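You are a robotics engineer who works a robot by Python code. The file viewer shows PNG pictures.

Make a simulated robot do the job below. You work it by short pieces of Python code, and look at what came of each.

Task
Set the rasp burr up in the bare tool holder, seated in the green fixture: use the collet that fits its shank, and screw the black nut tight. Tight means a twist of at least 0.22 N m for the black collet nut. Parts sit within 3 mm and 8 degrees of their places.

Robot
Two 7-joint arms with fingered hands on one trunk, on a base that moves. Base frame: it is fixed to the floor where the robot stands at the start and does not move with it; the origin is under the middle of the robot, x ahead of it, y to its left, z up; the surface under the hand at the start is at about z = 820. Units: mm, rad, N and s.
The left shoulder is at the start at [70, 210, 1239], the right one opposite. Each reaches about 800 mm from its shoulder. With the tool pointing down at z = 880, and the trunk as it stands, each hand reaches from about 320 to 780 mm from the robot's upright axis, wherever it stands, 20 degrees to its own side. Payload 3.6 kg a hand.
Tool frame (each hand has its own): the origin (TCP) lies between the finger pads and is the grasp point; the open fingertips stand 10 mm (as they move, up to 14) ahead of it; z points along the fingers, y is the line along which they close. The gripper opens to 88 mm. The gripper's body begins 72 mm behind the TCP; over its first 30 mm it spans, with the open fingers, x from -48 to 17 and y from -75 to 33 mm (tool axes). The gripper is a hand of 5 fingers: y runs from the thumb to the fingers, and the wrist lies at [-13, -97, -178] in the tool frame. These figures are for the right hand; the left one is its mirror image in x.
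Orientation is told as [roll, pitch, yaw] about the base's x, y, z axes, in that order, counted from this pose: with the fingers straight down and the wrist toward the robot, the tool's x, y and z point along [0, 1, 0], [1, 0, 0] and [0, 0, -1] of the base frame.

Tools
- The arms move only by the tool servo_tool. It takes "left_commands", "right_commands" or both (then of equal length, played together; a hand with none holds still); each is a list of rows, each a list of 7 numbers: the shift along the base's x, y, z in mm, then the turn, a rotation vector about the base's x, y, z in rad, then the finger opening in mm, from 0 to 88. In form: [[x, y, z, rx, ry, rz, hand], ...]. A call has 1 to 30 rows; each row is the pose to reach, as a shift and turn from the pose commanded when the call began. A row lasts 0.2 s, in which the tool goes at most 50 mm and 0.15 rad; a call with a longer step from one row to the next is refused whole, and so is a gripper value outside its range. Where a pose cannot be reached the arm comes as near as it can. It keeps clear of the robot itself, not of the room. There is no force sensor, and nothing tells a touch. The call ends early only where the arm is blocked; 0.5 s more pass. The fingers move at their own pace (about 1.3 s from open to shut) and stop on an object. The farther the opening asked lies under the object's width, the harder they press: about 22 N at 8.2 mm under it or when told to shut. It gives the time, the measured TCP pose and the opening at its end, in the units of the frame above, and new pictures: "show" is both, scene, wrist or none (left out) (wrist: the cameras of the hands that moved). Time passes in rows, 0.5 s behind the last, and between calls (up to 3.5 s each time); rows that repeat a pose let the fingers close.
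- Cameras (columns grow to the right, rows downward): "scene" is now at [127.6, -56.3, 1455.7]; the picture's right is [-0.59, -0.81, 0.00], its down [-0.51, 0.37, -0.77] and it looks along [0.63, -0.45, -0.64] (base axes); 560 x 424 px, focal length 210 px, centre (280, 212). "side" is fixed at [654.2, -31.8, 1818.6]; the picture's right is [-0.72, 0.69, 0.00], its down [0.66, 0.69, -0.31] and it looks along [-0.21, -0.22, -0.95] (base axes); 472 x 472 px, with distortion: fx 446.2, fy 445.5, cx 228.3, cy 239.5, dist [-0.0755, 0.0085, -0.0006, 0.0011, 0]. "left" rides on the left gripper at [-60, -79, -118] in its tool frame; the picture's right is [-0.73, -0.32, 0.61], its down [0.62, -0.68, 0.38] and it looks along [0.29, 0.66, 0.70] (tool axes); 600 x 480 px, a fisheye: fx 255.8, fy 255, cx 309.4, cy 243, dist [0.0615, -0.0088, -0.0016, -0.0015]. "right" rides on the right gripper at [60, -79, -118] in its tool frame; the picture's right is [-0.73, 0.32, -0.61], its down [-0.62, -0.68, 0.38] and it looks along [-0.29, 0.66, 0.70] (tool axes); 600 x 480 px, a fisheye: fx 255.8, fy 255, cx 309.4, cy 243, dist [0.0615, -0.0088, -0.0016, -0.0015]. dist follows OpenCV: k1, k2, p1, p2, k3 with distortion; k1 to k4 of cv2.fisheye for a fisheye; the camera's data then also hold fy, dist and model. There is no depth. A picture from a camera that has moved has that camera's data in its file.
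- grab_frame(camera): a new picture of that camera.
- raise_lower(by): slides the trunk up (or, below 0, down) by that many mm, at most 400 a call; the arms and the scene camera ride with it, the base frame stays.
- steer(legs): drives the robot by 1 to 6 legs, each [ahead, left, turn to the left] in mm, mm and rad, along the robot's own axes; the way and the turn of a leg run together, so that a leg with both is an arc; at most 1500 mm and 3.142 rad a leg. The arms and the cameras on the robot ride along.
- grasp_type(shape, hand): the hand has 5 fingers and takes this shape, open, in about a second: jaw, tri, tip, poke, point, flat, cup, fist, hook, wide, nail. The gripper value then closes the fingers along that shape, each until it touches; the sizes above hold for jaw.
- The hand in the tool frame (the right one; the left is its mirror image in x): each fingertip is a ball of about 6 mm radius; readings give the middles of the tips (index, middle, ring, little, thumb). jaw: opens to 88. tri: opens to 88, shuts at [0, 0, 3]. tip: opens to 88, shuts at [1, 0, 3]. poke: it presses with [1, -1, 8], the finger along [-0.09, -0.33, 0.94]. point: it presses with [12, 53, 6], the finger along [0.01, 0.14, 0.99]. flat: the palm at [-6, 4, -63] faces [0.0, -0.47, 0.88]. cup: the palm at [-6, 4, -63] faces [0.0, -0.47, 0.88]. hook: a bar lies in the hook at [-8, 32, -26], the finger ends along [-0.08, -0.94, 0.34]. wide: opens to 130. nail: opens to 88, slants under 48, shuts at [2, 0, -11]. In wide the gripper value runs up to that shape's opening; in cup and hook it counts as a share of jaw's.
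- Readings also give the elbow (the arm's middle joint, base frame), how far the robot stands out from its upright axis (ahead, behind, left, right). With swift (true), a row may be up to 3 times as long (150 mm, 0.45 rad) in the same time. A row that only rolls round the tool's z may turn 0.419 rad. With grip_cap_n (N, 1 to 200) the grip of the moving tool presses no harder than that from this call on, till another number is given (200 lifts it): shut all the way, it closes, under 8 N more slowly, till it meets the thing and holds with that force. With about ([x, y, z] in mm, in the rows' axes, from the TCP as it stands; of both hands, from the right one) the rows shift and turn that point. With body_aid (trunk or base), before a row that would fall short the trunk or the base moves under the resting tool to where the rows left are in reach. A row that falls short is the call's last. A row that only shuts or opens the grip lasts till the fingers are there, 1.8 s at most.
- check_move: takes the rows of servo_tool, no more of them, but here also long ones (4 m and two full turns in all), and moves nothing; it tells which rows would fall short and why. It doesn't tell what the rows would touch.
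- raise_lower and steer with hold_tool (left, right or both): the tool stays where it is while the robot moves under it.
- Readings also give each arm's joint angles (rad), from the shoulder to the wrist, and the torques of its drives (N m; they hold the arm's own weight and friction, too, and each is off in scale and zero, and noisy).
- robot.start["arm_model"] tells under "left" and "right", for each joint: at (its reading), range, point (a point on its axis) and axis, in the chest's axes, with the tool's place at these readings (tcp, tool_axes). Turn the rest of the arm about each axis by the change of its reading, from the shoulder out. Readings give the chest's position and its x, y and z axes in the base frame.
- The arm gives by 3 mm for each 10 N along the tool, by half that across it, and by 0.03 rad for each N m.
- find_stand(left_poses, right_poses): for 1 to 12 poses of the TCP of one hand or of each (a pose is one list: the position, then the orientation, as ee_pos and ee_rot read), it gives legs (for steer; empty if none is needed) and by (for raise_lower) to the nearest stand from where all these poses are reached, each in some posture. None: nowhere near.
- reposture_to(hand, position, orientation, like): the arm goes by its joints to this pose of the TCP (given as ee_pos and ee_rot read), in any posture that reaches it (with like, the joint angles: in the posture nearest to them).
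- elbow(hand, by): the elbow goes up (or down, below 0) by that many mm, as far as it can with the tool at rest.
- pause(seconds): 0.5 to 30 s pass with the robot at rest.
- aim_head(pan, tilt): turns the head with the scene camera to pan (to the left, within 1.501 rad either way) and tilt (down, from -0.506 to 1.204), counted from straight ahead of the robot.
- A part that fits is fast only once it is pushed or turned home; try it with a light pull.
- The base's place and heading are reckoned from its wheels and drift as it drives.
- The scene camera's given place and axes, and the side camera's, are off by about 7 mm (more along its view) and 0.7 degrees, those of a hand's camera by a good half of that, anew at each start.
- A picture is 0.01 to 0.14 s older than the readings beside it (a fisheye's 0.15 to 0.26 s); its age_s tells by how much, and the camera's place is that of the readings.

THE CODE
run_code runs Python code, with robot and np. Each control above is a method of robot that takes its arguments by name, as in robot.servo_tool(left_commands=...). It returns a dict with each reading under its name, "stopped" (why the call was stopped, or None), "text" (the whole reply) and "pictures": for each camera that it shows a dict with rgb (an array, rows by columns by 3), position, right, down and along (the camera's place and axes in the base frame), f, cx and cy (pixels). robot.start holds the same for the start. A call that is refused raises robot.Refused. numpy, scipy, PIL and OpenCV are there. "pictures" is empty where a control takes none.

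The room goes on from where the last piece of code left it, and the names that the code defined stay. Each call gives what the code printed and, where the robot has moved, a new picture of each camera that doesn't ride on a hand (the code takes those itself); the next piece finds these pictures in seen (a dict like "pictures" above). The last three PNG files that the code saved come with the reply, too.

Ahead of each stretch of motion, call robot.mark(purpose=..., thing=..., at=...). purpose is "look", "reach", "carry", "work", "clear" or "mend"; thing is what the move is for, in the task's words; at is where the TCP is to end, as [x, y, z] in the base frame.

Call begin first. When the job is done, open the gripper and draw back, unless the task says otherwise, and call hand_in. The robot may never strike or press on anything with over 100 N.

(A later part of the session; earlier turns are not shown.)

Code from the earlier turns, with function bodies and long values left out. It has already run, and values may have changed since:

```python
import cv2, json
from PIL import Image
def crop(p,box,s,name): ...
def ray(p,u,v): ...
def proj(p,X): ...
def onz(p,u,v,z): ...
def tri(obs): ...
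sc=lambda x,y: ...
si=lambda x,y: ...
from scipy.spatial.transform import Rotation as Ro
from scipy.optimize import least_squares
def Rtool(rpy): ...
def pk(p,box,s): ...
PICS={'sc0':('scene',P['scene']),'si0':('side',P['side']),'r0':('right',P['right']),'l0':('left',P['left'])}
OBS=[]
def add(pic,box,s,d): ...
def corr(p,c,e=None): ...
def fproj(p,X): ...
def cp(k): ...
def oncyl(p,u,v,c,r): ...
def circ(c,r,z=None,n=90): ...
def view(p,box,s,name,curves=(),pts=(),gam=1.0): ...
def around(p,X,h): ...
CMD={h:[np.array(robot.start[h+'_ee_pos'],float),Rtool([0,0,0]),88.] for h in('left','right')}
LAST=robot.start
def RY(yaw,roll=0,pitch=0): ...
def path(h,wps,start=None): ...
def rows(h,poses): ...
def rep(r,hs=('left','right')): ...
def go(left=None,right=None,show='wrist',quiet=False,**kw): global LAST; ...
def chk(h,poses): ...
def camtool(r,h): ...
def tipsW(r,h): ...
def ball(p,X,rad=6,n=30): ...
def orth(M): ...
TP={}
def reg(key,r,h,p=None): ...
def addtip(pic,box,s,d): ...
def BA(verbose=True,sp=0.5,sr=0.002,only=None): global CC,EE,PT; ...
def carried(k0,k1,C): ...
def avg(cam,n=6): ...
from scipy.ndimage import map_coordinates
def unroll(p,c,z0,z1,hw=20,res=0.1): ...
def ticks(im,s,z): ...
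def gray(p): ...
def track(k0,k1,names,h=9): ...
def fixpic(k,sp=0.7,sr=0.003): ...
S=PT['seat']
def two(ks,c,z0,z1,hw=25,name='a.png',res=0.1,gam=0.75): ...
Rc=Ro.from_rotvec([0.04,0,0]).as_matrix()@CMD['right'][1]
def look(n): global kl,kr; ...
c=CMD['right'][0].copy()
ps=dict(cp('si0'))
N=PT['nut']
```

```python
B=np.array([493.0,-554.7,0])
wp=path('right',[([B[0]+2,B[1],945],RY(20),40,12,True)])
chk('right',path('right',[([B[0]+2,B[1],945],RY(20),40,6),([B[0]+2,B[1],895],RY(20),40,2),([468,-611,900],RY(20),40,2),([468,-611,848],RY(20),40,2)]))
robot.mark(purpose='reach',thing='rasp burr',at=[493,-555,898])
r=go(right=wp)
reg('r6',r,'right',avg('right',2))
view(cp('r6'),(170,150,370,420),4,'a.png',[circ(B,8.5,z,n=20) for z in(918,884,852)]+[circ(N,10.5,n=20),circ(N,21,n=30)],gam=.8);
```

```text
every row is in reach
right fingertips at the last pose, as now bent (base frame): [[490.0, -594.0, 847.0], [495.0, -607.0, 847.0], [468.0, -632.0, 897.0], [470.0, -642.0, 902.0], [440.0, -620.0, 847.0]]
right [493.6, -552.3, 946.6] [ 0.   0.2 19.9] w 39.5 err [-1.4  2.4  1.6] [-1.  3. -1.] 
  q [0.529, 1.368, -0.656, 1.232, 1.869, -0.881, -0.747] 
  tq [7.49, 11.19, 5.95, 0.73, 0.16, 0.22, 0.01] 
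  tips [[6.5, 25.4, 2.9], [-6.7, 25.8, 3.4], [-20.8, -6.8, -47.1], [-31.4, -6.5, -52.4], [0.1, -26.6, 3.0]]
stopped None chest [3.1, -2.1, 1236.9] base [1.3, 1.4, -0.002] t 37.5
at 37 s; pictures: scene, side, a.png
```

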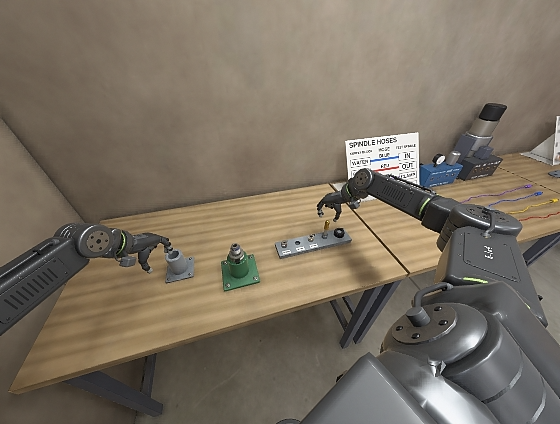

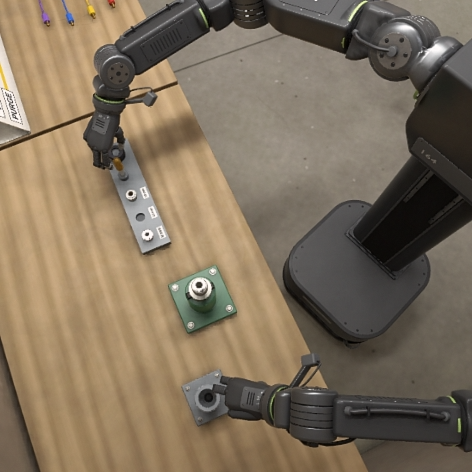

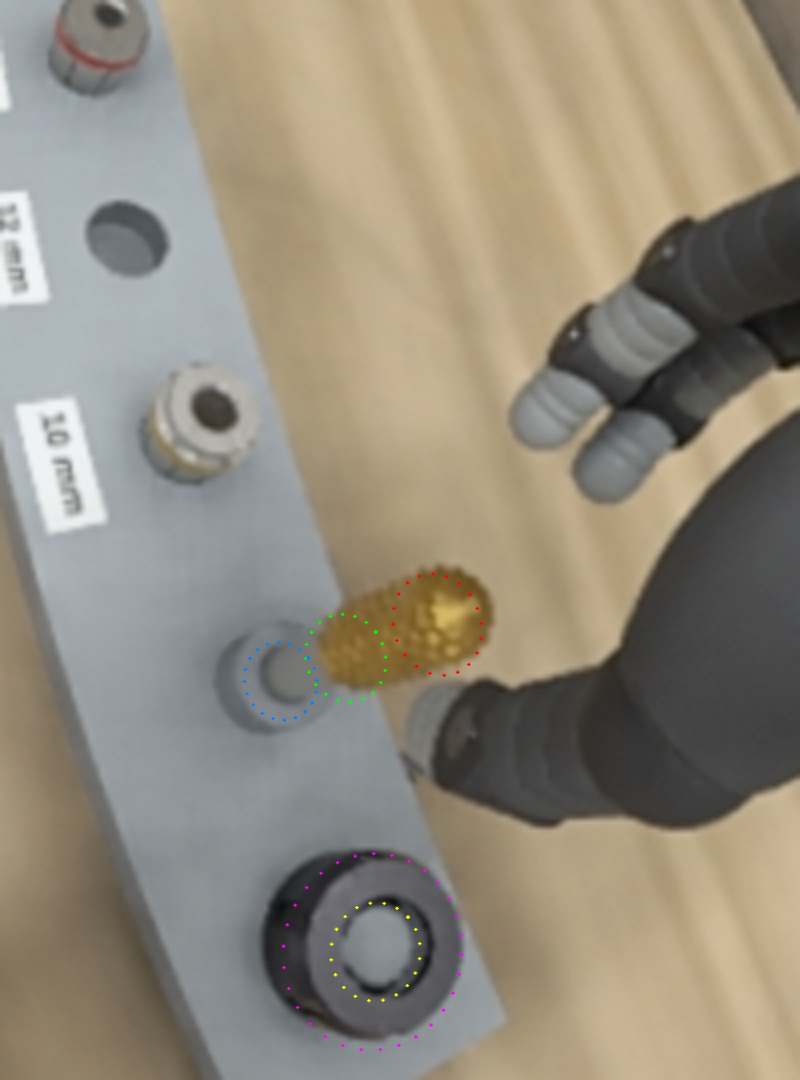

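```python
OBS[:]=[o for o in OBS if o[1]!='nut']
add('r6',(170,150),4,dict(c1=(111,12),c3=(214,408),L3=(61,465),nut=(386,944),bt=(441,617),bb=(289,675)))
o=view(cp('si0'),around(ps,N,16),18,None); bx=around(ps,N,16)
add('si0',bx[:2],18,dict(nut=(301,305)))
add('sc0',(150,200),5,dict(nut=(945,158)))
PT.pop('nut')
# burr ball centre and boss mouth in the earlier views
u=fproj(cp('r1'),np.r_[B[:2]+[-0.2,0.1],918.3])[0];OBS.append(('r1','bt',*u))
u=fproj(cp('r1'),np.r_[B[:2],852.5])[0];OBS.append(('r1','bb',*u))
addtip('r6',(170,150),4,{0:(543,417),1:(606,469)})
BA(only=['bt','bb','nut','c3','seat'])
N=PT['nut']
two(['r6','r1'],PT['bt'],830,945)
view(cp('r6'),around(cp('r6'),N,36),12,'b.png',[circ(N,11,n=20),circ(N,17.5,n=30),circ(N,21,N[2]-3,n=30),circ(N,21,837,n=30)],gam=.6);
```

```text
scene [5.2 0.5 0.6] [-1.8  7.5 -0. ] sd [3.  3.  1.8]
side [-0.2 -3.7  3.7] [ 6.4  8.6 -7.3] sd [2.9 3.2 2. ]
left [ 1.9 -0.6  0.5] [-4.5 -2.1  0.4] sd [0.5 0.4 0.8]
right [0.6 0.9 6.7] [-3.   1.1  1.5] sd [0.4 0.5 0.9]
bb [ 493.7 -554.9  852.4] [1.  0.8 1.4]
bt [ 493.  -554.3  918.6] [0.9 0.7 1.1]
c3 [ 513.5 -498.4  860.1] [0.9 0.6 1.2]
nut [ 469.7 -610.7  858.8] [1.1 1.3 2.4]
seat [ 555.5 -207.3  952.5] [0.6 0.4 0.7]
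sc0 rms 0.31 e [-0.  -0.1 -0. ] [-0.2  0.3 -0.4] []
si0 rms 0.18 e [-0. -0. -0.] [0.2 0.9 0.3] []
r0 rms 0.22 e [-0.3 -0.   0.7] [ 1.  -1.3  0.5] []
l0 rms 0.32 e [-0.2  0.2 -0.1] [ 0.5 -0.6  0.7] [('kn', [0.3, 1.0])]
l1 rms 0.11 e [ 0.2 -0.4 -0. ] [-1.1 -0.2 -1.3] []
l2 rms 0.08 e [-0.1  0.2  0.1] [1.  0.1 0.3] []
l3 rms 0.24 e [-0.3 -0.2 -0.1] [-0.9  1.8 -0.2] []
l4 rms 0.26 e [ 1.   0.3 -0.1] [ 1.1 -2.8  1.8] []
l5 rms 0.19 e [-0.1 -0.3  0.6] [-0.8 -1.5  0.6] []
l6 rms 0.11 e [ 0.1 -0.3  0.3] [-1.2 -0.4  0.3] []
l7 rms 0.14 e [-0.4 -0.4  0.2] [-3.   1.3 -0.8] []
r1 rms 0.24 e [ 0.3  0.5 -0.9] [-1.2 -0.5  1.3] []
r3 rms 0.47 e [ 0.6 -0.   0.1] [ 0.3 -0.5 -2.5] [('kn', [1.2, -0.5])]
l8 rms 0.14 e [ 0.1  0.1 -0.2] [ 0.6 -0.1 -0.1] []
l4b rms 0.09 e [-0.1  0.2 -0.2] [ 1.5  0.5 -0. ] []
l5b rms 0.07 e [-0.1  0.2 -0.2] [ 1.8  0.5 -0. ] []
r6 rms 0.13 e [-0.5 -0.  -0.1] [-0.1  2.  -0.1] []
tips r0 [[-0.3, 0.2], [0.1, 0.0], [0.1, 0.2], [0.8, 0.6]]
tips l0 [[-0.3, 0.2], [1.1, -1.4], [0.9, 1.0], [-0.5, -0.2]]
tips l1 [[-1.4, 0.3], [0.5, -0.5]]
tips r1 [[-0.3, -0.8], [-0.0, -0.4]]
tips r6 [[0.7, 1.0], [-0.4, 0.2]]
r6 picture right = [-0.32 -0.95] dist 94 camz 1060.0
r1 picture right = [-0.93 -0.36] dist 145 camz 1012.0
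at 37 s; pictures: a.png, b.png
```

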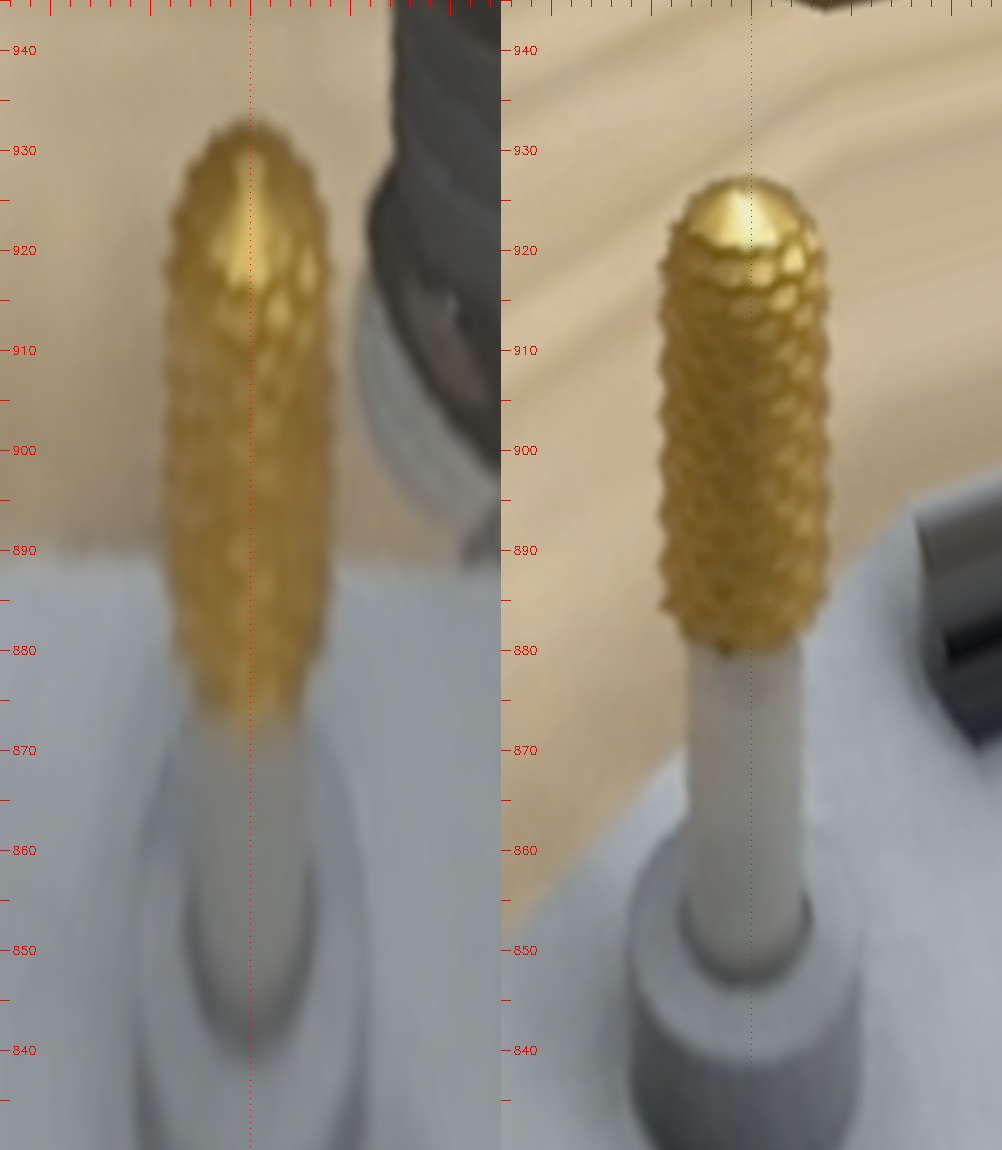

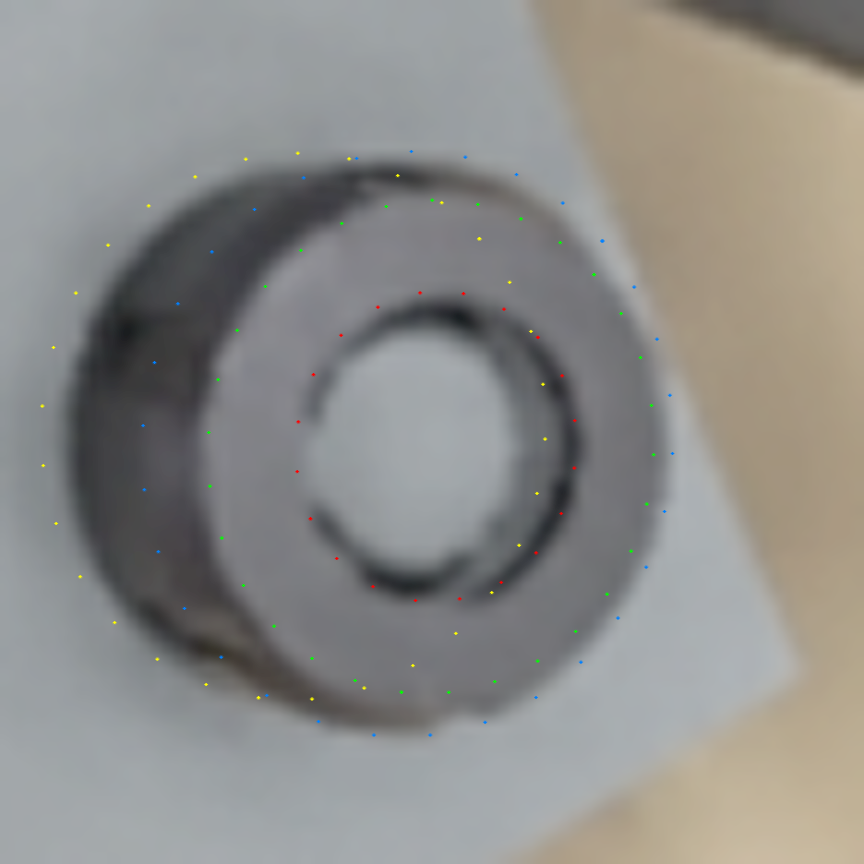

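```python
c=CMD['right'][0].copy()
r=go(right=path('right',[([c[0]-0.2,c[1]-1.8,897],None,30,4,True),(None,None,0,1),(None,None,0,1)]),grip_cap_n=10)
reg('r7',r,'right')
two(['r7'],PT['bt'],830,945)
```

```text
right [493.4, -555.8, 898.1] [ 0.   0.1 19.9] w 11.1 err [-1.4  0.7  1.1] [-0.  1. -1.] 
  q [0.476, 1.283, -0.654, 1.136, 1.883, -0.827, -0.845] 
  tq [7.25, 12.22, 5.51, 1.34, 0.22, 0.2, 0.06] 
  tips [[7.4, 10.5, 3.9], [-6.7, 10.8, 2.6], [-21.0, -6.5, -48.7], [-30.7, -6.6, -54.3], [-0.3, -13.5, 2.8]]
stopped None chest [3.2, -2.1, 1236.9] base [1.3, 1.4, -0.002] t 40.2
r7 picture right = [-0.28 -0.96] dist 93 camz 1011.0
at 40 s; pictures: scene, side, a.png
```

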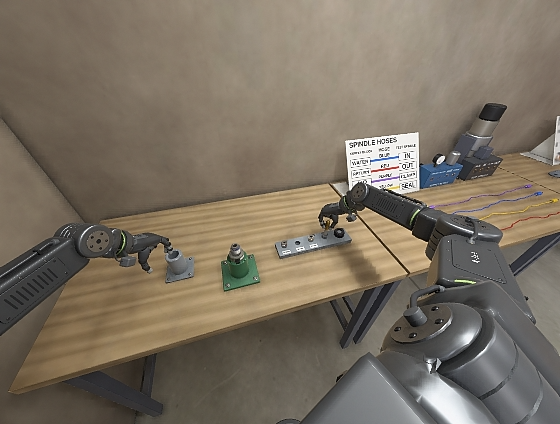

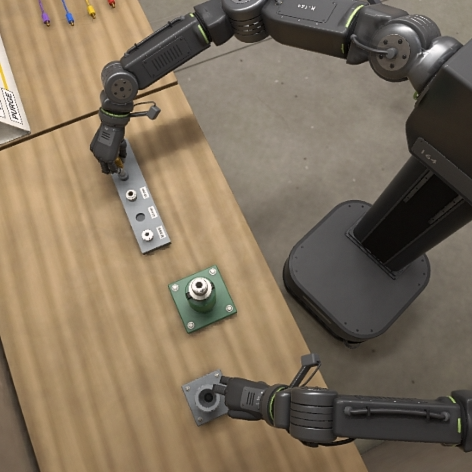

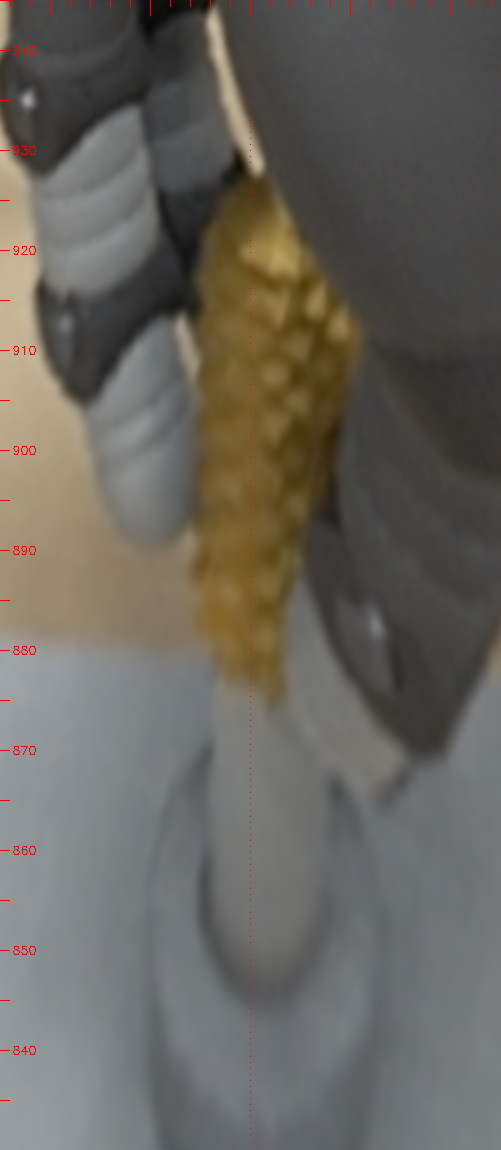

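```python
S=PT['seat']
c=CMD['right'][0].copy()
wp=path('right',[(c+[0,0,6],None,0,1),(c+[0,0,42],None,0,3),(c+[3,15,75],None,0,2),([530,-390,1030],None,0,4),([551,-255,1046],None,0,3),([S[0]+1,S[1]-0.5,1044],None,0,3,True)])
chk('right',wp)
robot.mark(purpose='carry',thing='rasp burr',at=[S[0],S[1],995])
r=go(right=wp)
look(8)
two([kr,kl],S,935,1075,res=0.125)
```

```text
every row is in reach
right fingertips at the last pose, as now bent (base frame): [[562.0, -197.0, 1043.0], [568.0, -210.0, 1043.0], [556.0, -229.0, 1095.0], [559.0, -238.0, 1100.0], [542.0, -212.0, 1043.0]]
right [556.0, -207.3, 1045.5] [ 0.1  0.  20.2] w 12.0 err [-0.5  0.5  1.5] [2. 1. 3.] 
  q [1.108, 0.951, -1.018, 1.892, 1.065, -1.232, 0.506] 
  tq [11.45, 3.31, 6.79, 1.86, -0.17, 0.55, -0.03] 
  tips [[6.9, 9.0, 2.7], [-7.7, 9.4, 3.0], [-20.4, -5.3, -54.3], [-30.4, -5.2, -59.6], [-0.3, -12.8, 2.2]]
stopped None chest [4.9, -0.1, 1238.2] base [1.3, 1.4, -0.002] t 44.0
l8b e [-0.   0.3 -0.5] [3.1 0.7 0.8] res {'fb1': [-0.0, 0.0], 'fb2': [-0.1, -0.0], 'fb4': [0.1, 0.1]}
r8 picture right = [-0.29 -0.96] dist 93 camz 1159.0
l8b picture right = [-1.  -0.1] dist 230 camz 1083.0
at 44 s; pictures: scene, side, a.png
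```

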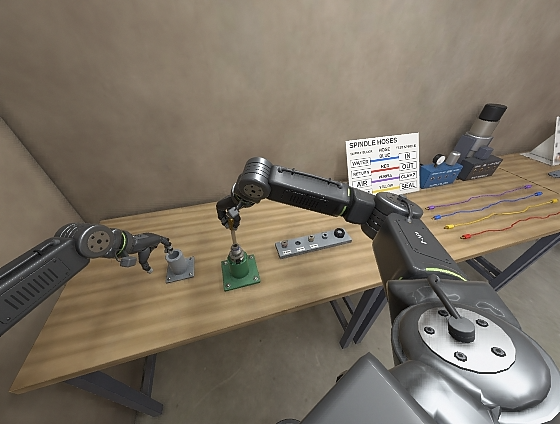

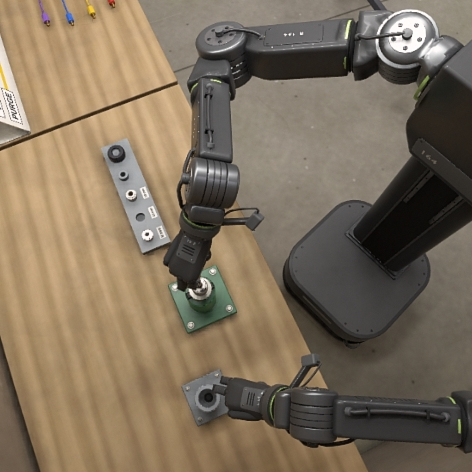

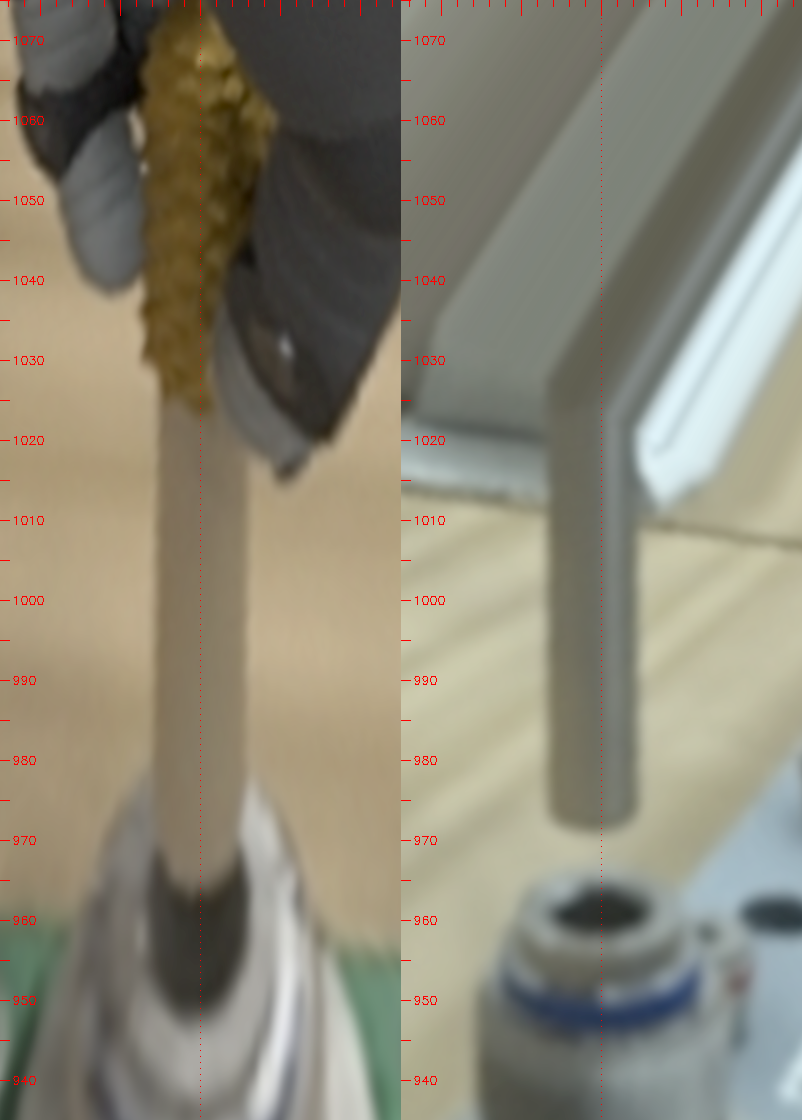

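```python
c=CMD['right'][0].copy()
Rb=Ro.from_rotvec([-0.012,0,0]).as_matrix()@CMD['right'][1]
r=go(right=path('right',[(c+[-0.9,0.9,-10.5],Rb,0,3,True)]))
look(9)
two([kr,kl],S,935,1035,hw=18,res=0.0833)
```

```text
right [555.0, -205.7, 1035.3] [-0.5  0.3 20.2] w 11.9 err [-0.6  1.2  1.8] [3. 2. 4.] 
  q [1.091, 0.946, -1.028, 1.895, 1.035, -1.222, 0.515] 
  tq [11.28, 2.61, 6.43, 1.84, -0.28, 0.54, -0.03] 
  tips [[8.1, 8.1, 2.3], [-7.5, 11.4, 3.1], [-21.0, -3.6, -55.0], [-30.4, -5.2, -59.6], [-0.9, -13.5, 2.3]]
stopped None chest [5.0, -0.1, 1238.2] base [1.3, 1.4, -0.002] t 45.1
l9b e [-0.2  0.1 -0.3] [1.5 1.  0.4] res {'fb1': [0.1, 0.0], 'fb2': [-0.1, 0.0], 'fb4': [0.1, -0.0]}
r9 picture right = [-0.32 -0.95] dist 95 camz 1149.0
l9b picture right = [-1.  -0.1] dist 230 camz 1083.0
at 45 s; pictures: scene, side, a.png
```

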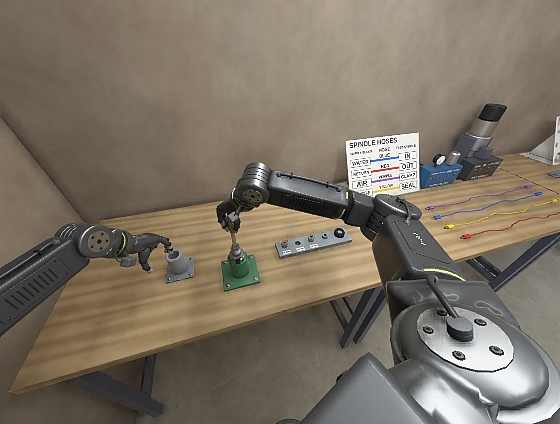

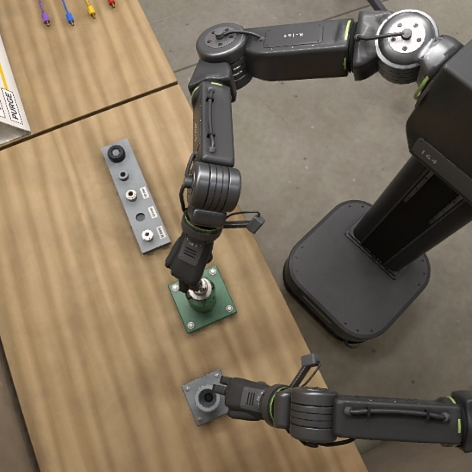

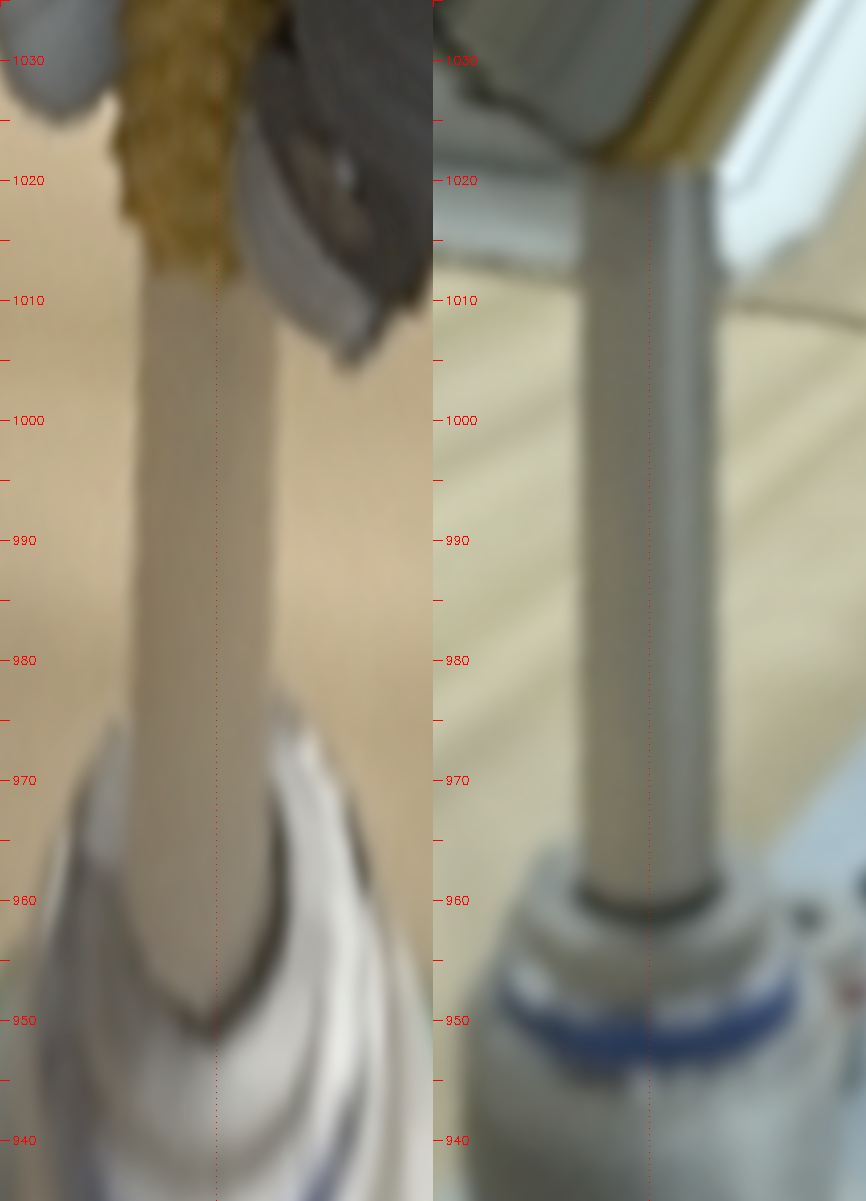

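```python
c=CMD['right'][0].copy()
r=go(right=path('right',[(c+[0,-0.7,-1],None,0,1),(c+[0,-0.7,-16],None,0,4)]))
look(10)
two([kr,kl],S,935,1035,hw=18,res=0.0833)
```

```text
right [553.1, -206.6, 1019.3] [-0.5  0.2 20.2] w 11.9 err [-2.5  1.   1.8] [3. 0. 4.] 
  q [1.056, 0.949, -1.037, 1.894, 1.007, -1.189, 0.518] 
  tq [11.21, 2.79, 6.44, 2.18, -0.23, 0.5, 0.01] 
  tips [[7.6, 8.9, 3.7], [-7.5, 10.6, 3.0], [-21.0, -3.6, -55.0], [-30.4, -5.2, -59.6], [0.2, -12.6, 2.0]]
stopped None chest [5.0, -0.1, 1238.2] base [1.3, 1.4, -0.002] t 46.6
l10b e [-0.2  0.1 -0.3] [1.9 1.  0.5] res {'fb1': [0.1, -0.0], 'fb2': [-0.1, 0.0], 'fb4': [0.0, 0.0]}
r10 picture right = [-0.3  -0.95] dist 96 camz 1133.0
l10b picture right = [-1.  -0.1] dist 230 camz 1083.0
at 47 s; pictures: scene, side, a.png
```

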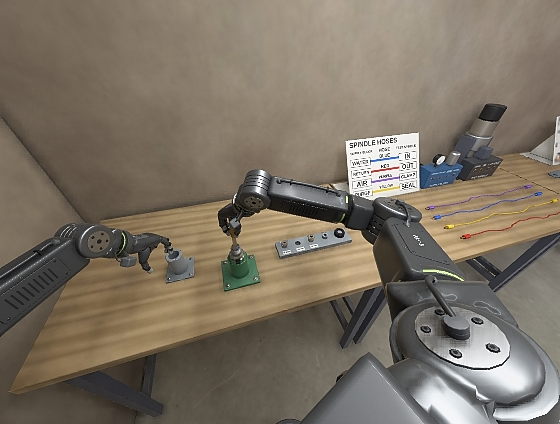

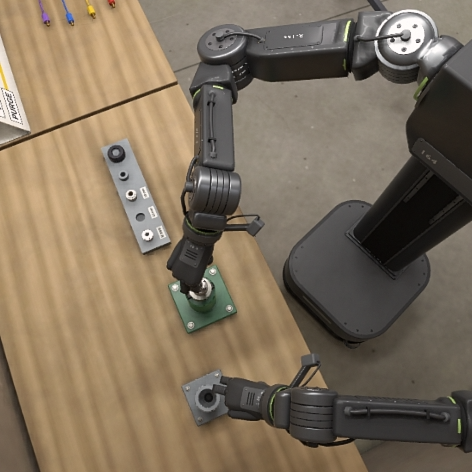

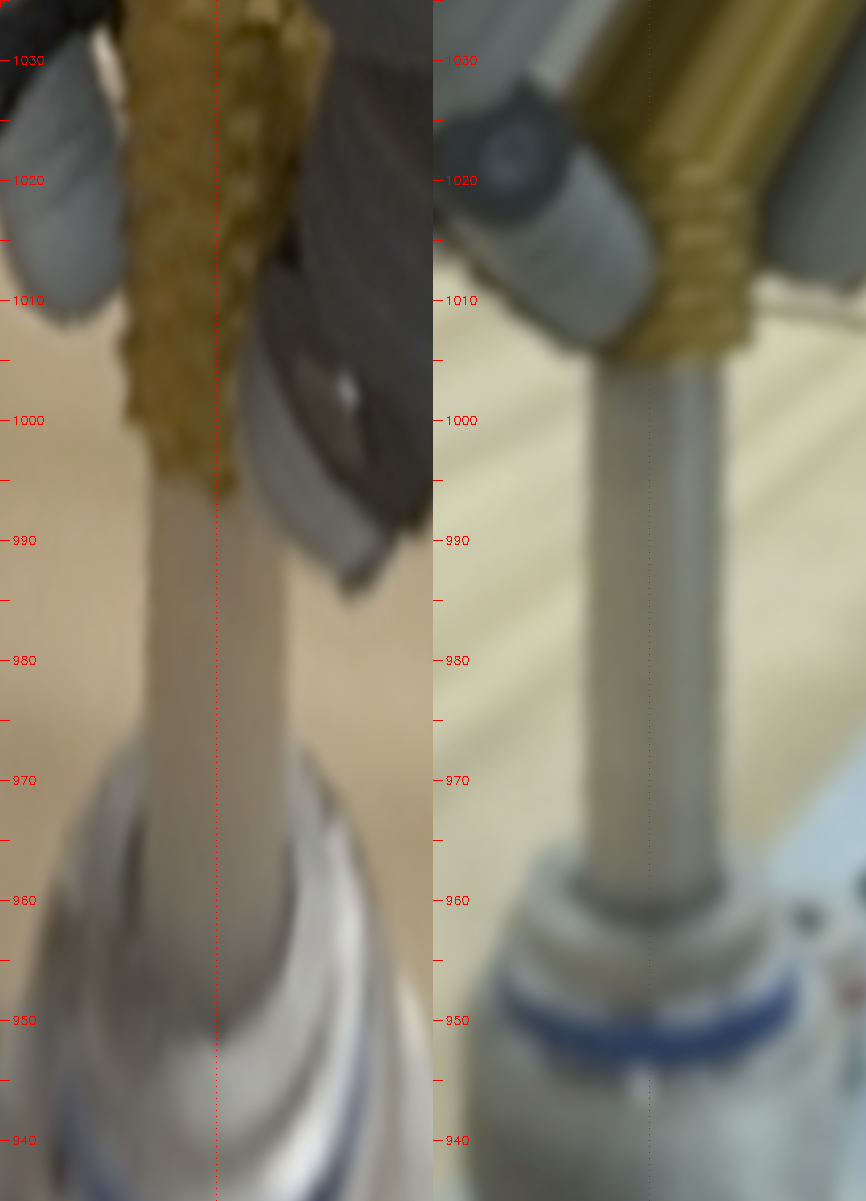

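```python
c=CMD['right'][0].copy()
r=go(right=path('right',[(c+[0.7,0.3,-8],None,0,2),(c+[0.7,0.3,-24],None,0,4)]))
look(11)
two([kr,kl],S,935,1035,hw=18,res=0.0833)
```

```text
right [553.9, -204.3, 1000.7] [-0.5  0.  20.2] w 13.2 err [-2.4  3.   7.2] [ 4. -3.  4.] 
  q [1.018, 0.941, -1.051, 1.878, 0.967, -1.145, 0.522] 
  tq [7.2, 2.55, 2.83, 1.2, 0.13, -0.15, -0.11] 
  tips [[7.6, 8.9, 3.7], [-7.6, 9.5, 1.8], [-21.0, -3.6, -55.0], [-30.4, -5.2, -59.6], [1.2, -13.0, 2.5]]
stopped None chest [3.4, -0.3, 1235.7] base [1.3, 1.4, -0.002] t 48.1
l11b e [ 0.2 -0.2 -0.5] [ 1.9 -0.8  1.3] res {'fb1': [-0.0, -0.1], 'fb2': [-0.1, 0.2], 'fb4': [0.2, -0.0]}
r11 picture right = [-0.32 -0.95] dist 97 camz 1113.0
l11b picture right = [-0.99 -0.1 ] dist 232 camz 1084.0
at 48 s; pictures: scene, side, a.png
```

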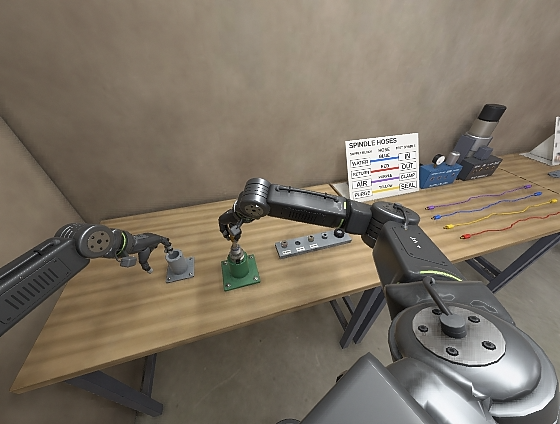

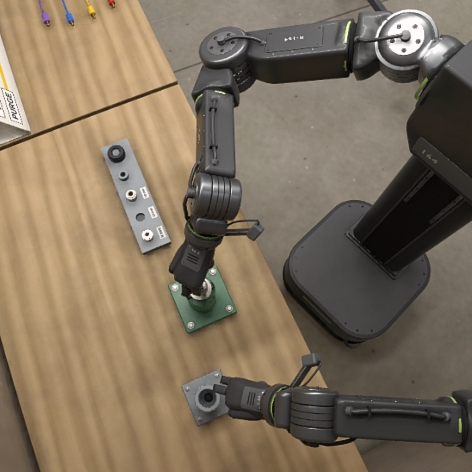

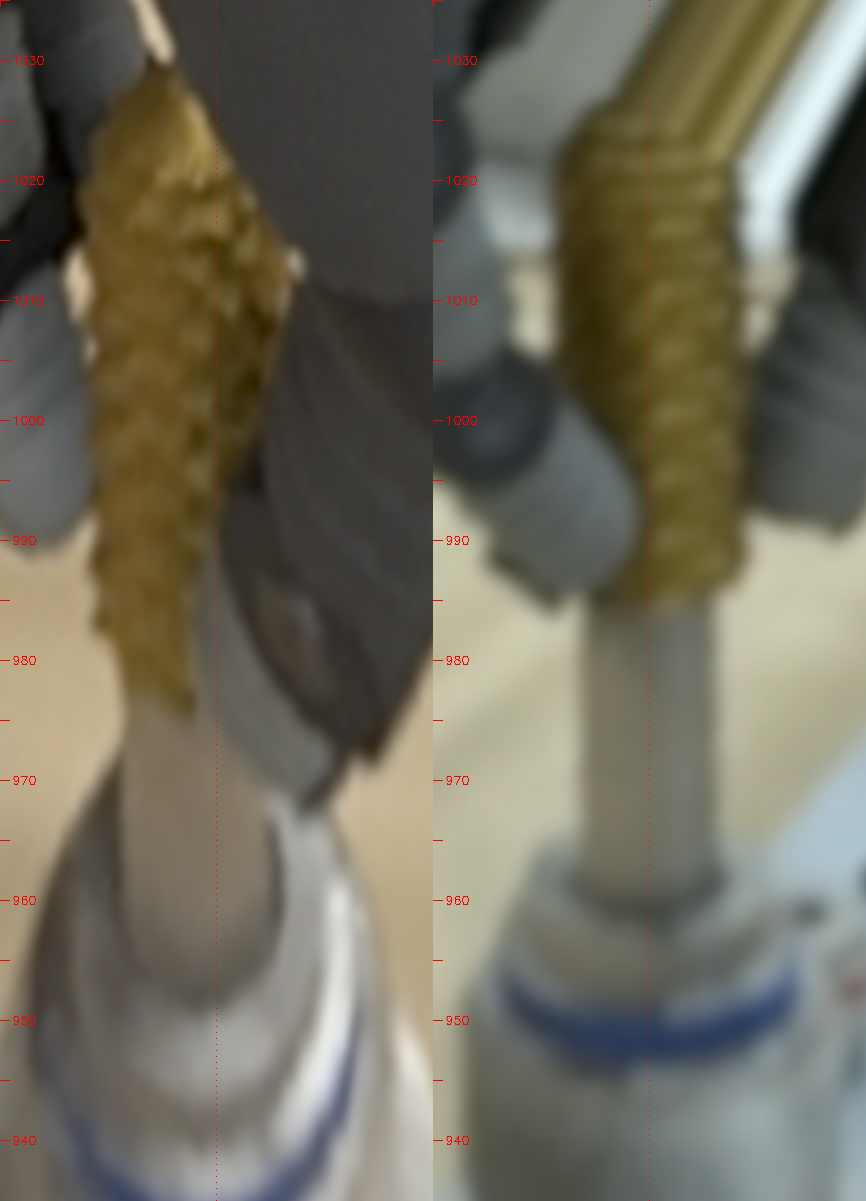

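```python
tL,RL,_=TP['l11b']
def toolpts(t,R,P_): return t+np.array(P_,float)@R.T
def planeview(p,t,R,x,ys=(-90,80),zs=(-130,20),res=0.2):
    y=np.arange(ys[0],ys[1],res);z=np.arange(zs[0],zs[1],res)
    Y,Z=np.meshgrid(y,z);X=toolpts(t,R,np.stack([np.full(Y.size,x),Y.ravel(),Z.ravel()],1))
    uv=fproj(p,X);im=np.stack([map_coordinates(p['rgb'][...,k].astype(float),[uv[:,1],uv[:,0]],order=1,mode='constant') for k in range(3)],1).reshape(len(z),len(y),3)
    im=(255*(np.clip(im,0,255)/255)**.55).astype(np.uint8).copy()
    for zz in range(zs[0],zs[1],10):
        i=int((zz-zs[0])/res); im[i,::8]=(255,0,0); cv2.putText(im,str(zz),(2,i+4),0,.4,(255,0,0),1)
    im[::4,int(-ys[0]/res)]=(0,255,0)
    return im
print(cp('r11')['position'], RL.T@(cp('r11')['position']-tL))
Image.fromarray(planeview(cp('r11'),tL,RL,-12)).save('a.png')
Image.fromarray(planeview(cp('l11b'),tL,RL,-12)).save('b.png')
view(cp('r11'),(0,0,600,480),2,'c.png');
```

```text
[ 464.12  -175.919 1113.061] [-231.795   44.982 -144.552]
at 48 s; pictures: a.png, b.png, c.png
```

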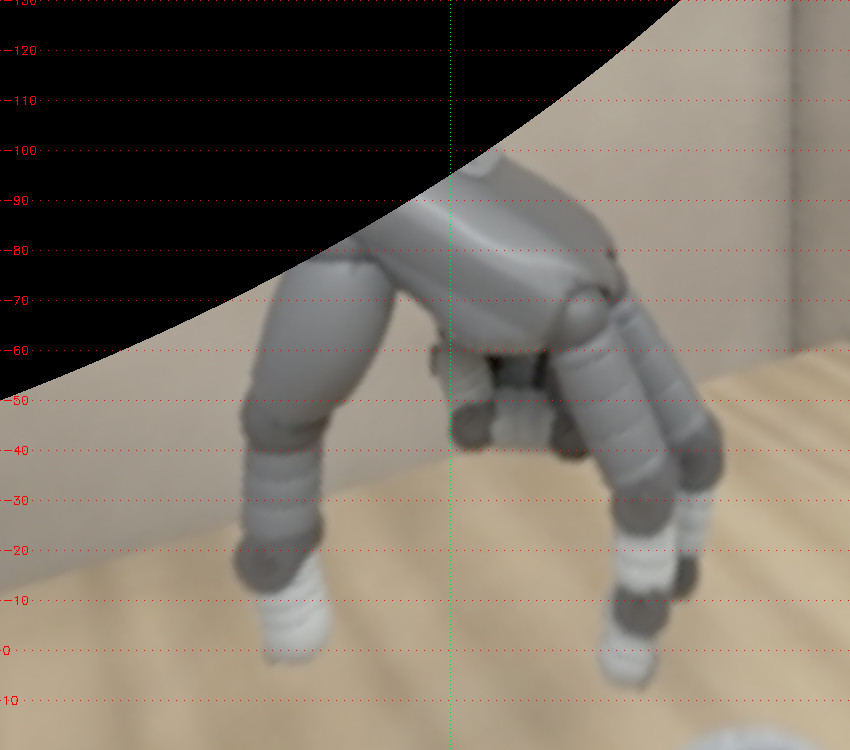

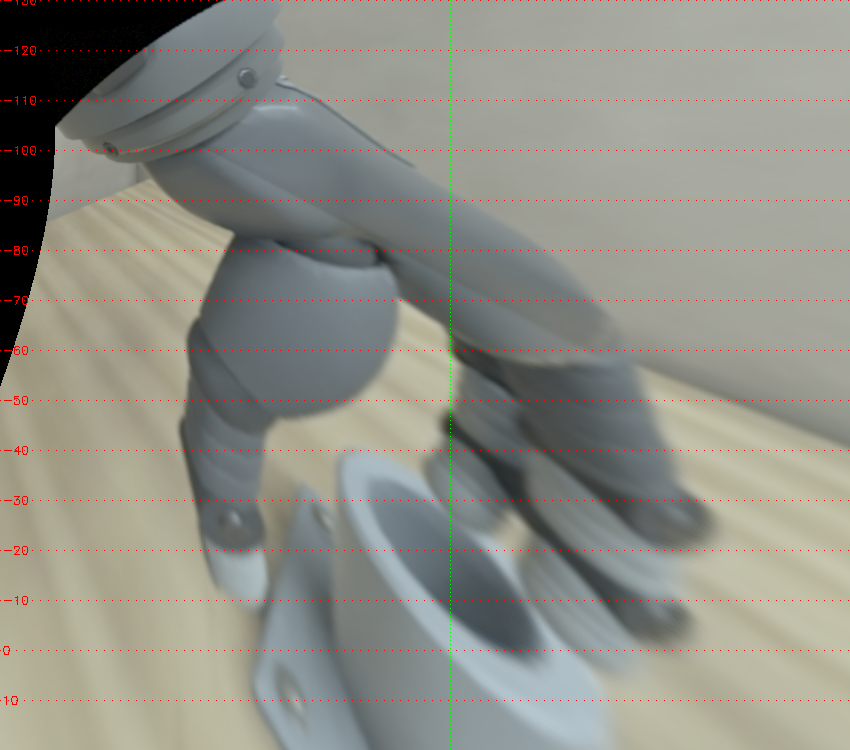

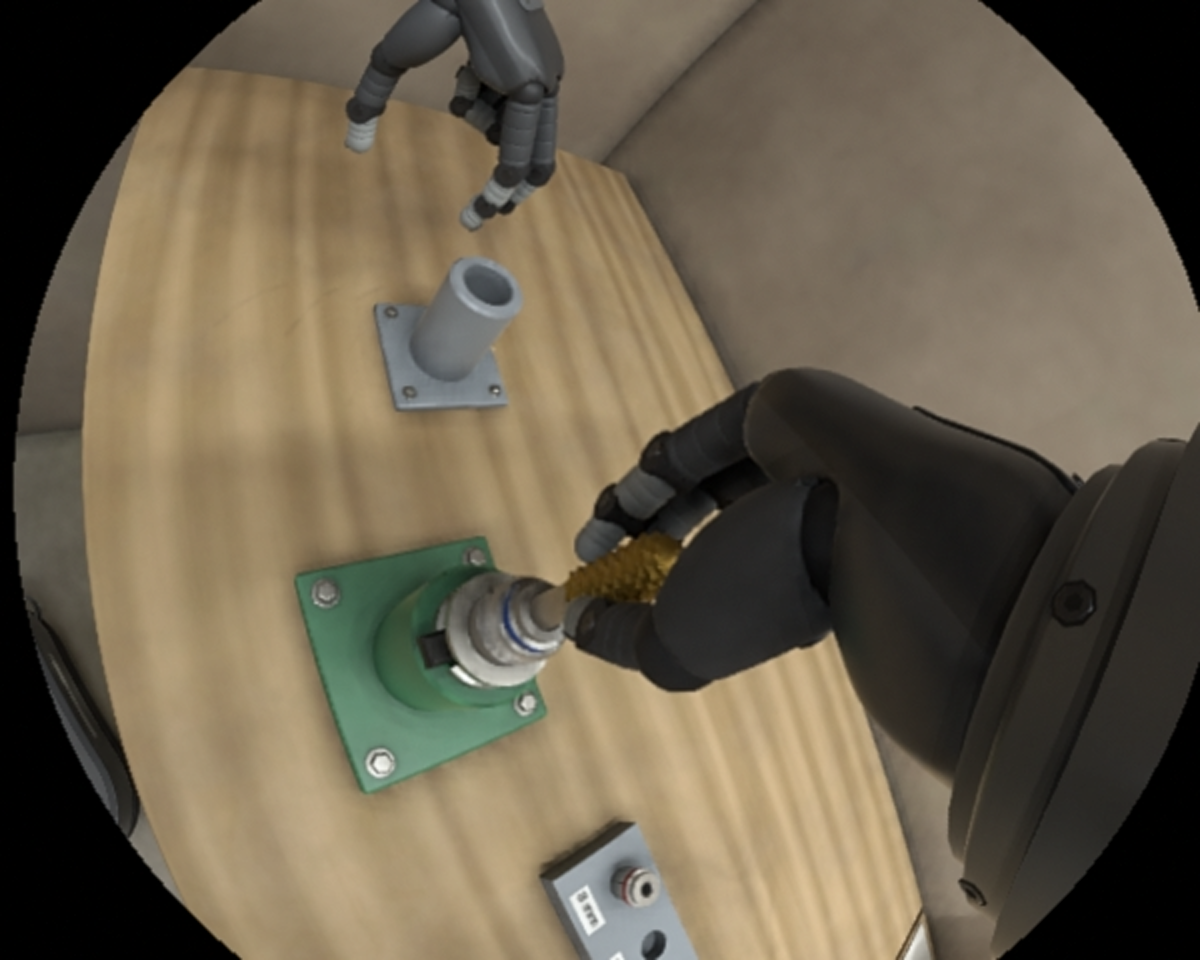

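```python
PHI=np.radians(26)
def RN(yaw,phi=None):
    phi=PHI if phi is None else phi
    R=RY(yaw)
    for sgn in (1,-1):
        Q=R@Ro.from_rotvec([0,sgn*phi,0]).as_matrix()
        if Q[2,0]>=0: return Q
GC=np.array([0.3,-0.3,3.0])   # grip centre in the tool frame
def TN(c,yaw,gc=None): return np.array(c,float)-RN(yaw)@(GC if gc is None else gc)
print(RN(0), RN(0).T@[0,0,66.5]+GC)
AM=robot.start['arm_model']['right']
def fk(q,chest=np.array([4,0,1238.])):
    T=np.eye(4);pts=[];axs=[]
    for i in range(7):
        a=np.array(AM['axis'][i],float);a/=np.linalg.norm(a);p=np.array(AM['point'][i],float)
        axs.append(T[:3,:3]@a);pts.append(T[:3,:3]@p+T[:3,3]+chest)
        Ri=Ro.from_rotvec(a*(q[i]-AM['at'][i])).as_matrix();Ti=np.eye(4);Ti[:3,:3]=Ri;Ti[:3,3]=p-Ri@p;T=T@Ti
    return T[:3,:3]@np.array(AM['tcp'])+T[:3,3]+chest,T[:3,:3]@np.array(AM['tool_axes']).T,np.array(pts),np.array(axs)
print(fk(LAST['right_joint angles'])[0],LAST['right_ee_pos'])
rng=np.array(AM['range'])
def ik(p,R,q0):
    f=lambda q:np.r_[(fk(q)[0]-p),300*Ro.from_matrix(fk(q)[1]@R.T).as_rotvec(),0.5*(q-q0)]
    s=least_squares(f,np.clip(q0,rng[:,0]+.011,rng[:,1]-.011),bounds=(rng[:,0]+.01,rng[:,1]-.01));return s.x,np.linalg.norm(s.fun[:6])
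for ys in (range(20,101,15),range(5,-131,-15)):
    q=np.array(LAST['right_joint angles'])
    for y in ys:
        q,e=ik(TN([556,-207,955],y),RN(y),q);print(y,q.round(2),round(e,1),fk(q)[2][3].round(0))
for y in(70,-100):
    chk('right',path('right',[(TN([556,-207,955],20),RN(20),50,2)])+[(TN([556,-207,955],a),RN(a),50) for a in np.linspace(20,y,13)[1:]])
N=PT['nut']
for y in(20,0,-20):
    chk('right',path('right',[(TN([N[0],N[1],900],y),RN(y),50,8),(TN([N[0],N[1],850],y),RN(y),50,2)]))
```

```text
[[ 0.     1.     0.   ]
 [ 0.899  0.     0.438]
 [ 0.438  0.    -0.899]] [ 29.452  -0.3   -56.77 ]
[ 553.815 -202.216 1003.179] [553.9, -204.3, 1000.7]
20 [ 0.79  0.93 -0.87  1.6   1.48 -0.91  0.19] 0.0 [ 228. -442. 1112.]
35 [ 0.84  0.84 -0.84  1.42  1.66 -1.09 -0.2 ] 0.0 [ 249. -423. 1107.]
50 [ 0.92  0.73 -0.84  1.21  1.75 -1.3  -0.51] 0.0 [ 277. -398. 1109.]
65 [ 1.15  0.67 -1.17  0.98  2.   -1.4  -0.83] 0.0 [ 310. -378. 1144.]
80 [ 1.56  0.48 -2.23  0.73  2.85 -1.4  -1.34] 2.5 [ 354. -329. 1219.]
95 [ 1.64  0.45 -2.34  0.84  2.85 -1.4  -1.5 ] 30.7 [ 357. -322. 1238.]
5 [ 0.8   1.   -0.95  1.75  1.17 -0.8   0.69] 0.0 [ 216. -454. 1122.]
-10 [ 0.71  0.98 -0.88  1.87  0.82 -0.91  1.15] 0.0 [ 208. -452. 1108.]
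-25 [ 0.66  0.93 -0.84  1.96  0.55 -1.12  1.49] 0.0 [ 210. -441. 1091.]
-40 [ 0.64  0.84 -0.84  1.99  0.37 -1.36  1.74] 0.0 [ 220. -422. 1074.]
-55 [ 1.36  0.87 -1.74  1.98  0.53 -1.4   2.43] 0.0 [ 285. -425. 1189.]
-70 [ 1.74  0.64 -2.22  1.91  0.81 -1.4   2.89] 0.0 [ 331. -372. 1267.]
-85 [ 1.81  0.49 -2.29  1.76  1.08 -1.4   2.99] 21.9 [ 348. -334. 1288.]
-100 [ 1.85  0.3  -2.4   1.5   1.44 -1.4   2.99] 47.3 [ 364. -280. 1302.]
-115 [ 1.85  0.11 -2.56  1.23  1.79 -1.4   2.99] 58.3 [ 373. -226. 1300.]
-130 [ 1.79  0.13 -2.56  1.08  1.92 -1.4   2.99] 84.1 [ 375. -232. 1282.]
every row is in reach
right fingertips at the last pose, as now bent (base frame): [[551.0, -195.0, 960.0], [565.0, -199.0, 954.0], [595.0, -225.0, 999.0], [605.0, -229.0, 999.0], [550.0, -218.0, 958.0]]
right hand would fall short: row 12, 13, 14 (row 12: joint 6, 7 at its end (1 is at the shoulder); short by 2.0 mm and 0.052 rad; another posture of the arm reaches the last pose; with body_aid the robot looks for a place from which the rows are in reach)
right fingertips at the last pose, as now bent (base frame): [[560.0, -216.0, 960.0], [545.0, -215.0, 954.0], [511.0, -195.0, 999.0], [500.0, -192.0, 999.0], [557.0, -193.0, 958.0]]
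right hand would fall short: row 8, 9, 10 (row 8: joint 6 at its end (1 is at the shoulder); short by 46.0 mm and 0.052 rad; no clear posture reaches the last pose from here; it does with the base 0.0 mm ahead and -100.0 to the left and the trunk moved by -150.0; with body_aid the robot looks for a place from which the rows are in reach)
right fingertips at the last pose, as now bent (base frame): [[474.0, -600.0, 855.0], [480.0, -613.0, 849.0], [480.0, -653.0, 894.0], [483.0, -664.0, 894.0], [456.0, -614.0, 853.0]]
right hand would fall short: row 9, 10 (row 9: the arm is stretched; short by 23.0 mm and 0.0 rad; the last pose is in reach with the trunk moved by -50.0 mm; with body_aid the robot looks for a place from which the rows are in reach)
right fingertips at the last pose, as now bent (base frame): [[477.0, -603.0, 855.0], [478.0, -617.0, 849.0], [464.0, -654.0, 894.0], [463.0, -665.0, 894.0], [455.0, -609.0, 853.0]]
every row is in reach
right fingertips at the last pose, as now bent (base frame): [[479.0, -606.0, 855.0], [475.0, -621.0, 849.0], [449.0, -650.0, 894.0], [445.0, -660.0, 894.0], [456.0, -605.0, 853.0]]
at 48 s; pictures: scene, side
```

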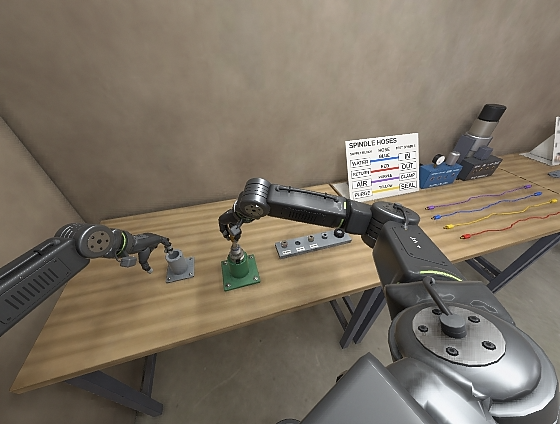

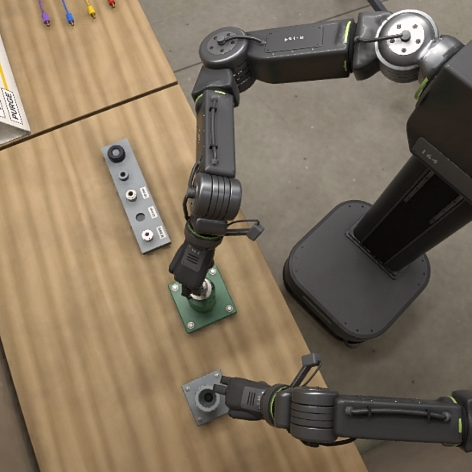

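```python
c=CMD['right'][0].copy()
robot.mark(purpose='clear',thing='rasp burr',at=[570,-250,1025])
w1=path('right',[(c+[0,0,4],None,24,1),(None,None,44,1),(c+[4,-12,22],None,48,1),(c+[12,-48,34],None,52,2)])
pre=TN([N[0]+1.5,N[1]-1,884],-35)
w2=path('right',[([530,-420,985],Ro.from_rotvec(0.45*Ro.from_matrix(RN(-35)@CMD['right'][1].T).as_rotvec()).as_matrix()@CMD['right'][1],58,5),(pre,RN(-35),62,7,True)],start=w1[-1])
chk('right',w1+w2)
r=go(right=w1,show='none',quiet=True)
robot.mark(purpose='reach',thing='black collet nut',at=list(map(float,TN([N[0],N[1],849],-35).round(0))))
r=go(right=w2)
look(12)
view(cp(kr),(150,150,400,420),4,'a.png',[circ(N,10.7,n=20),circ(N,20,N[2]-3,n=30)],gam=.7)
two([kl],S,915,1030)
view(cp(kr),(150,150,400,420),4,'b.png',[circ(N,10.7,n=20),circ(N,20,N[2]-3,n=30)],gam=.7);
```

```text
every row is in reach
right fingertips at the last pose, as now bent (base frame): [[481.0, -610.0, 889.0], [473.0, -623.0, 883.0], [441.0, -645.0, 928.0], [434.0, -654.0, 928.0], [459.0, -603.0, 887.0]]
right [467.4, -612.3, 888.3] [ 26.1   0.2 -35. ] w 58.2 err [-3.1  0.8  1.7] [ 3.  3. -0.] 
  q [0.424, 1.459, -0.97, 1.173, 2.307, -0.335, -0.103] 
  tq [6.12, 13.55, 4.96, -0.21, 0.15, 0.39, -0.07] 
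  tips [[7.2, 36.7, 3.2], [-6.5, 37.2, 3.2], [-21.3, -6.0, -47.0], [-30.4, -7.5, -51.1], [-0.3, -36.9, 2.2]]
stopped None chest [3.8, -1.3, 1238.8] base [1.3, 1.4, -0.002] t 53.3
l12b e [-0.7 -0.3 -0.2] [0.1 3.4 0.1] res {'fb1': [0.3, -0.1], 'fb2': [-0.3, 0.1], 'fb4': [0.1, -0.0]}
l12b picture right = [-1.   -0.09] dist 231 camz 1083.0
at 53 s; pictures: scene, side, a.png, b.png
```

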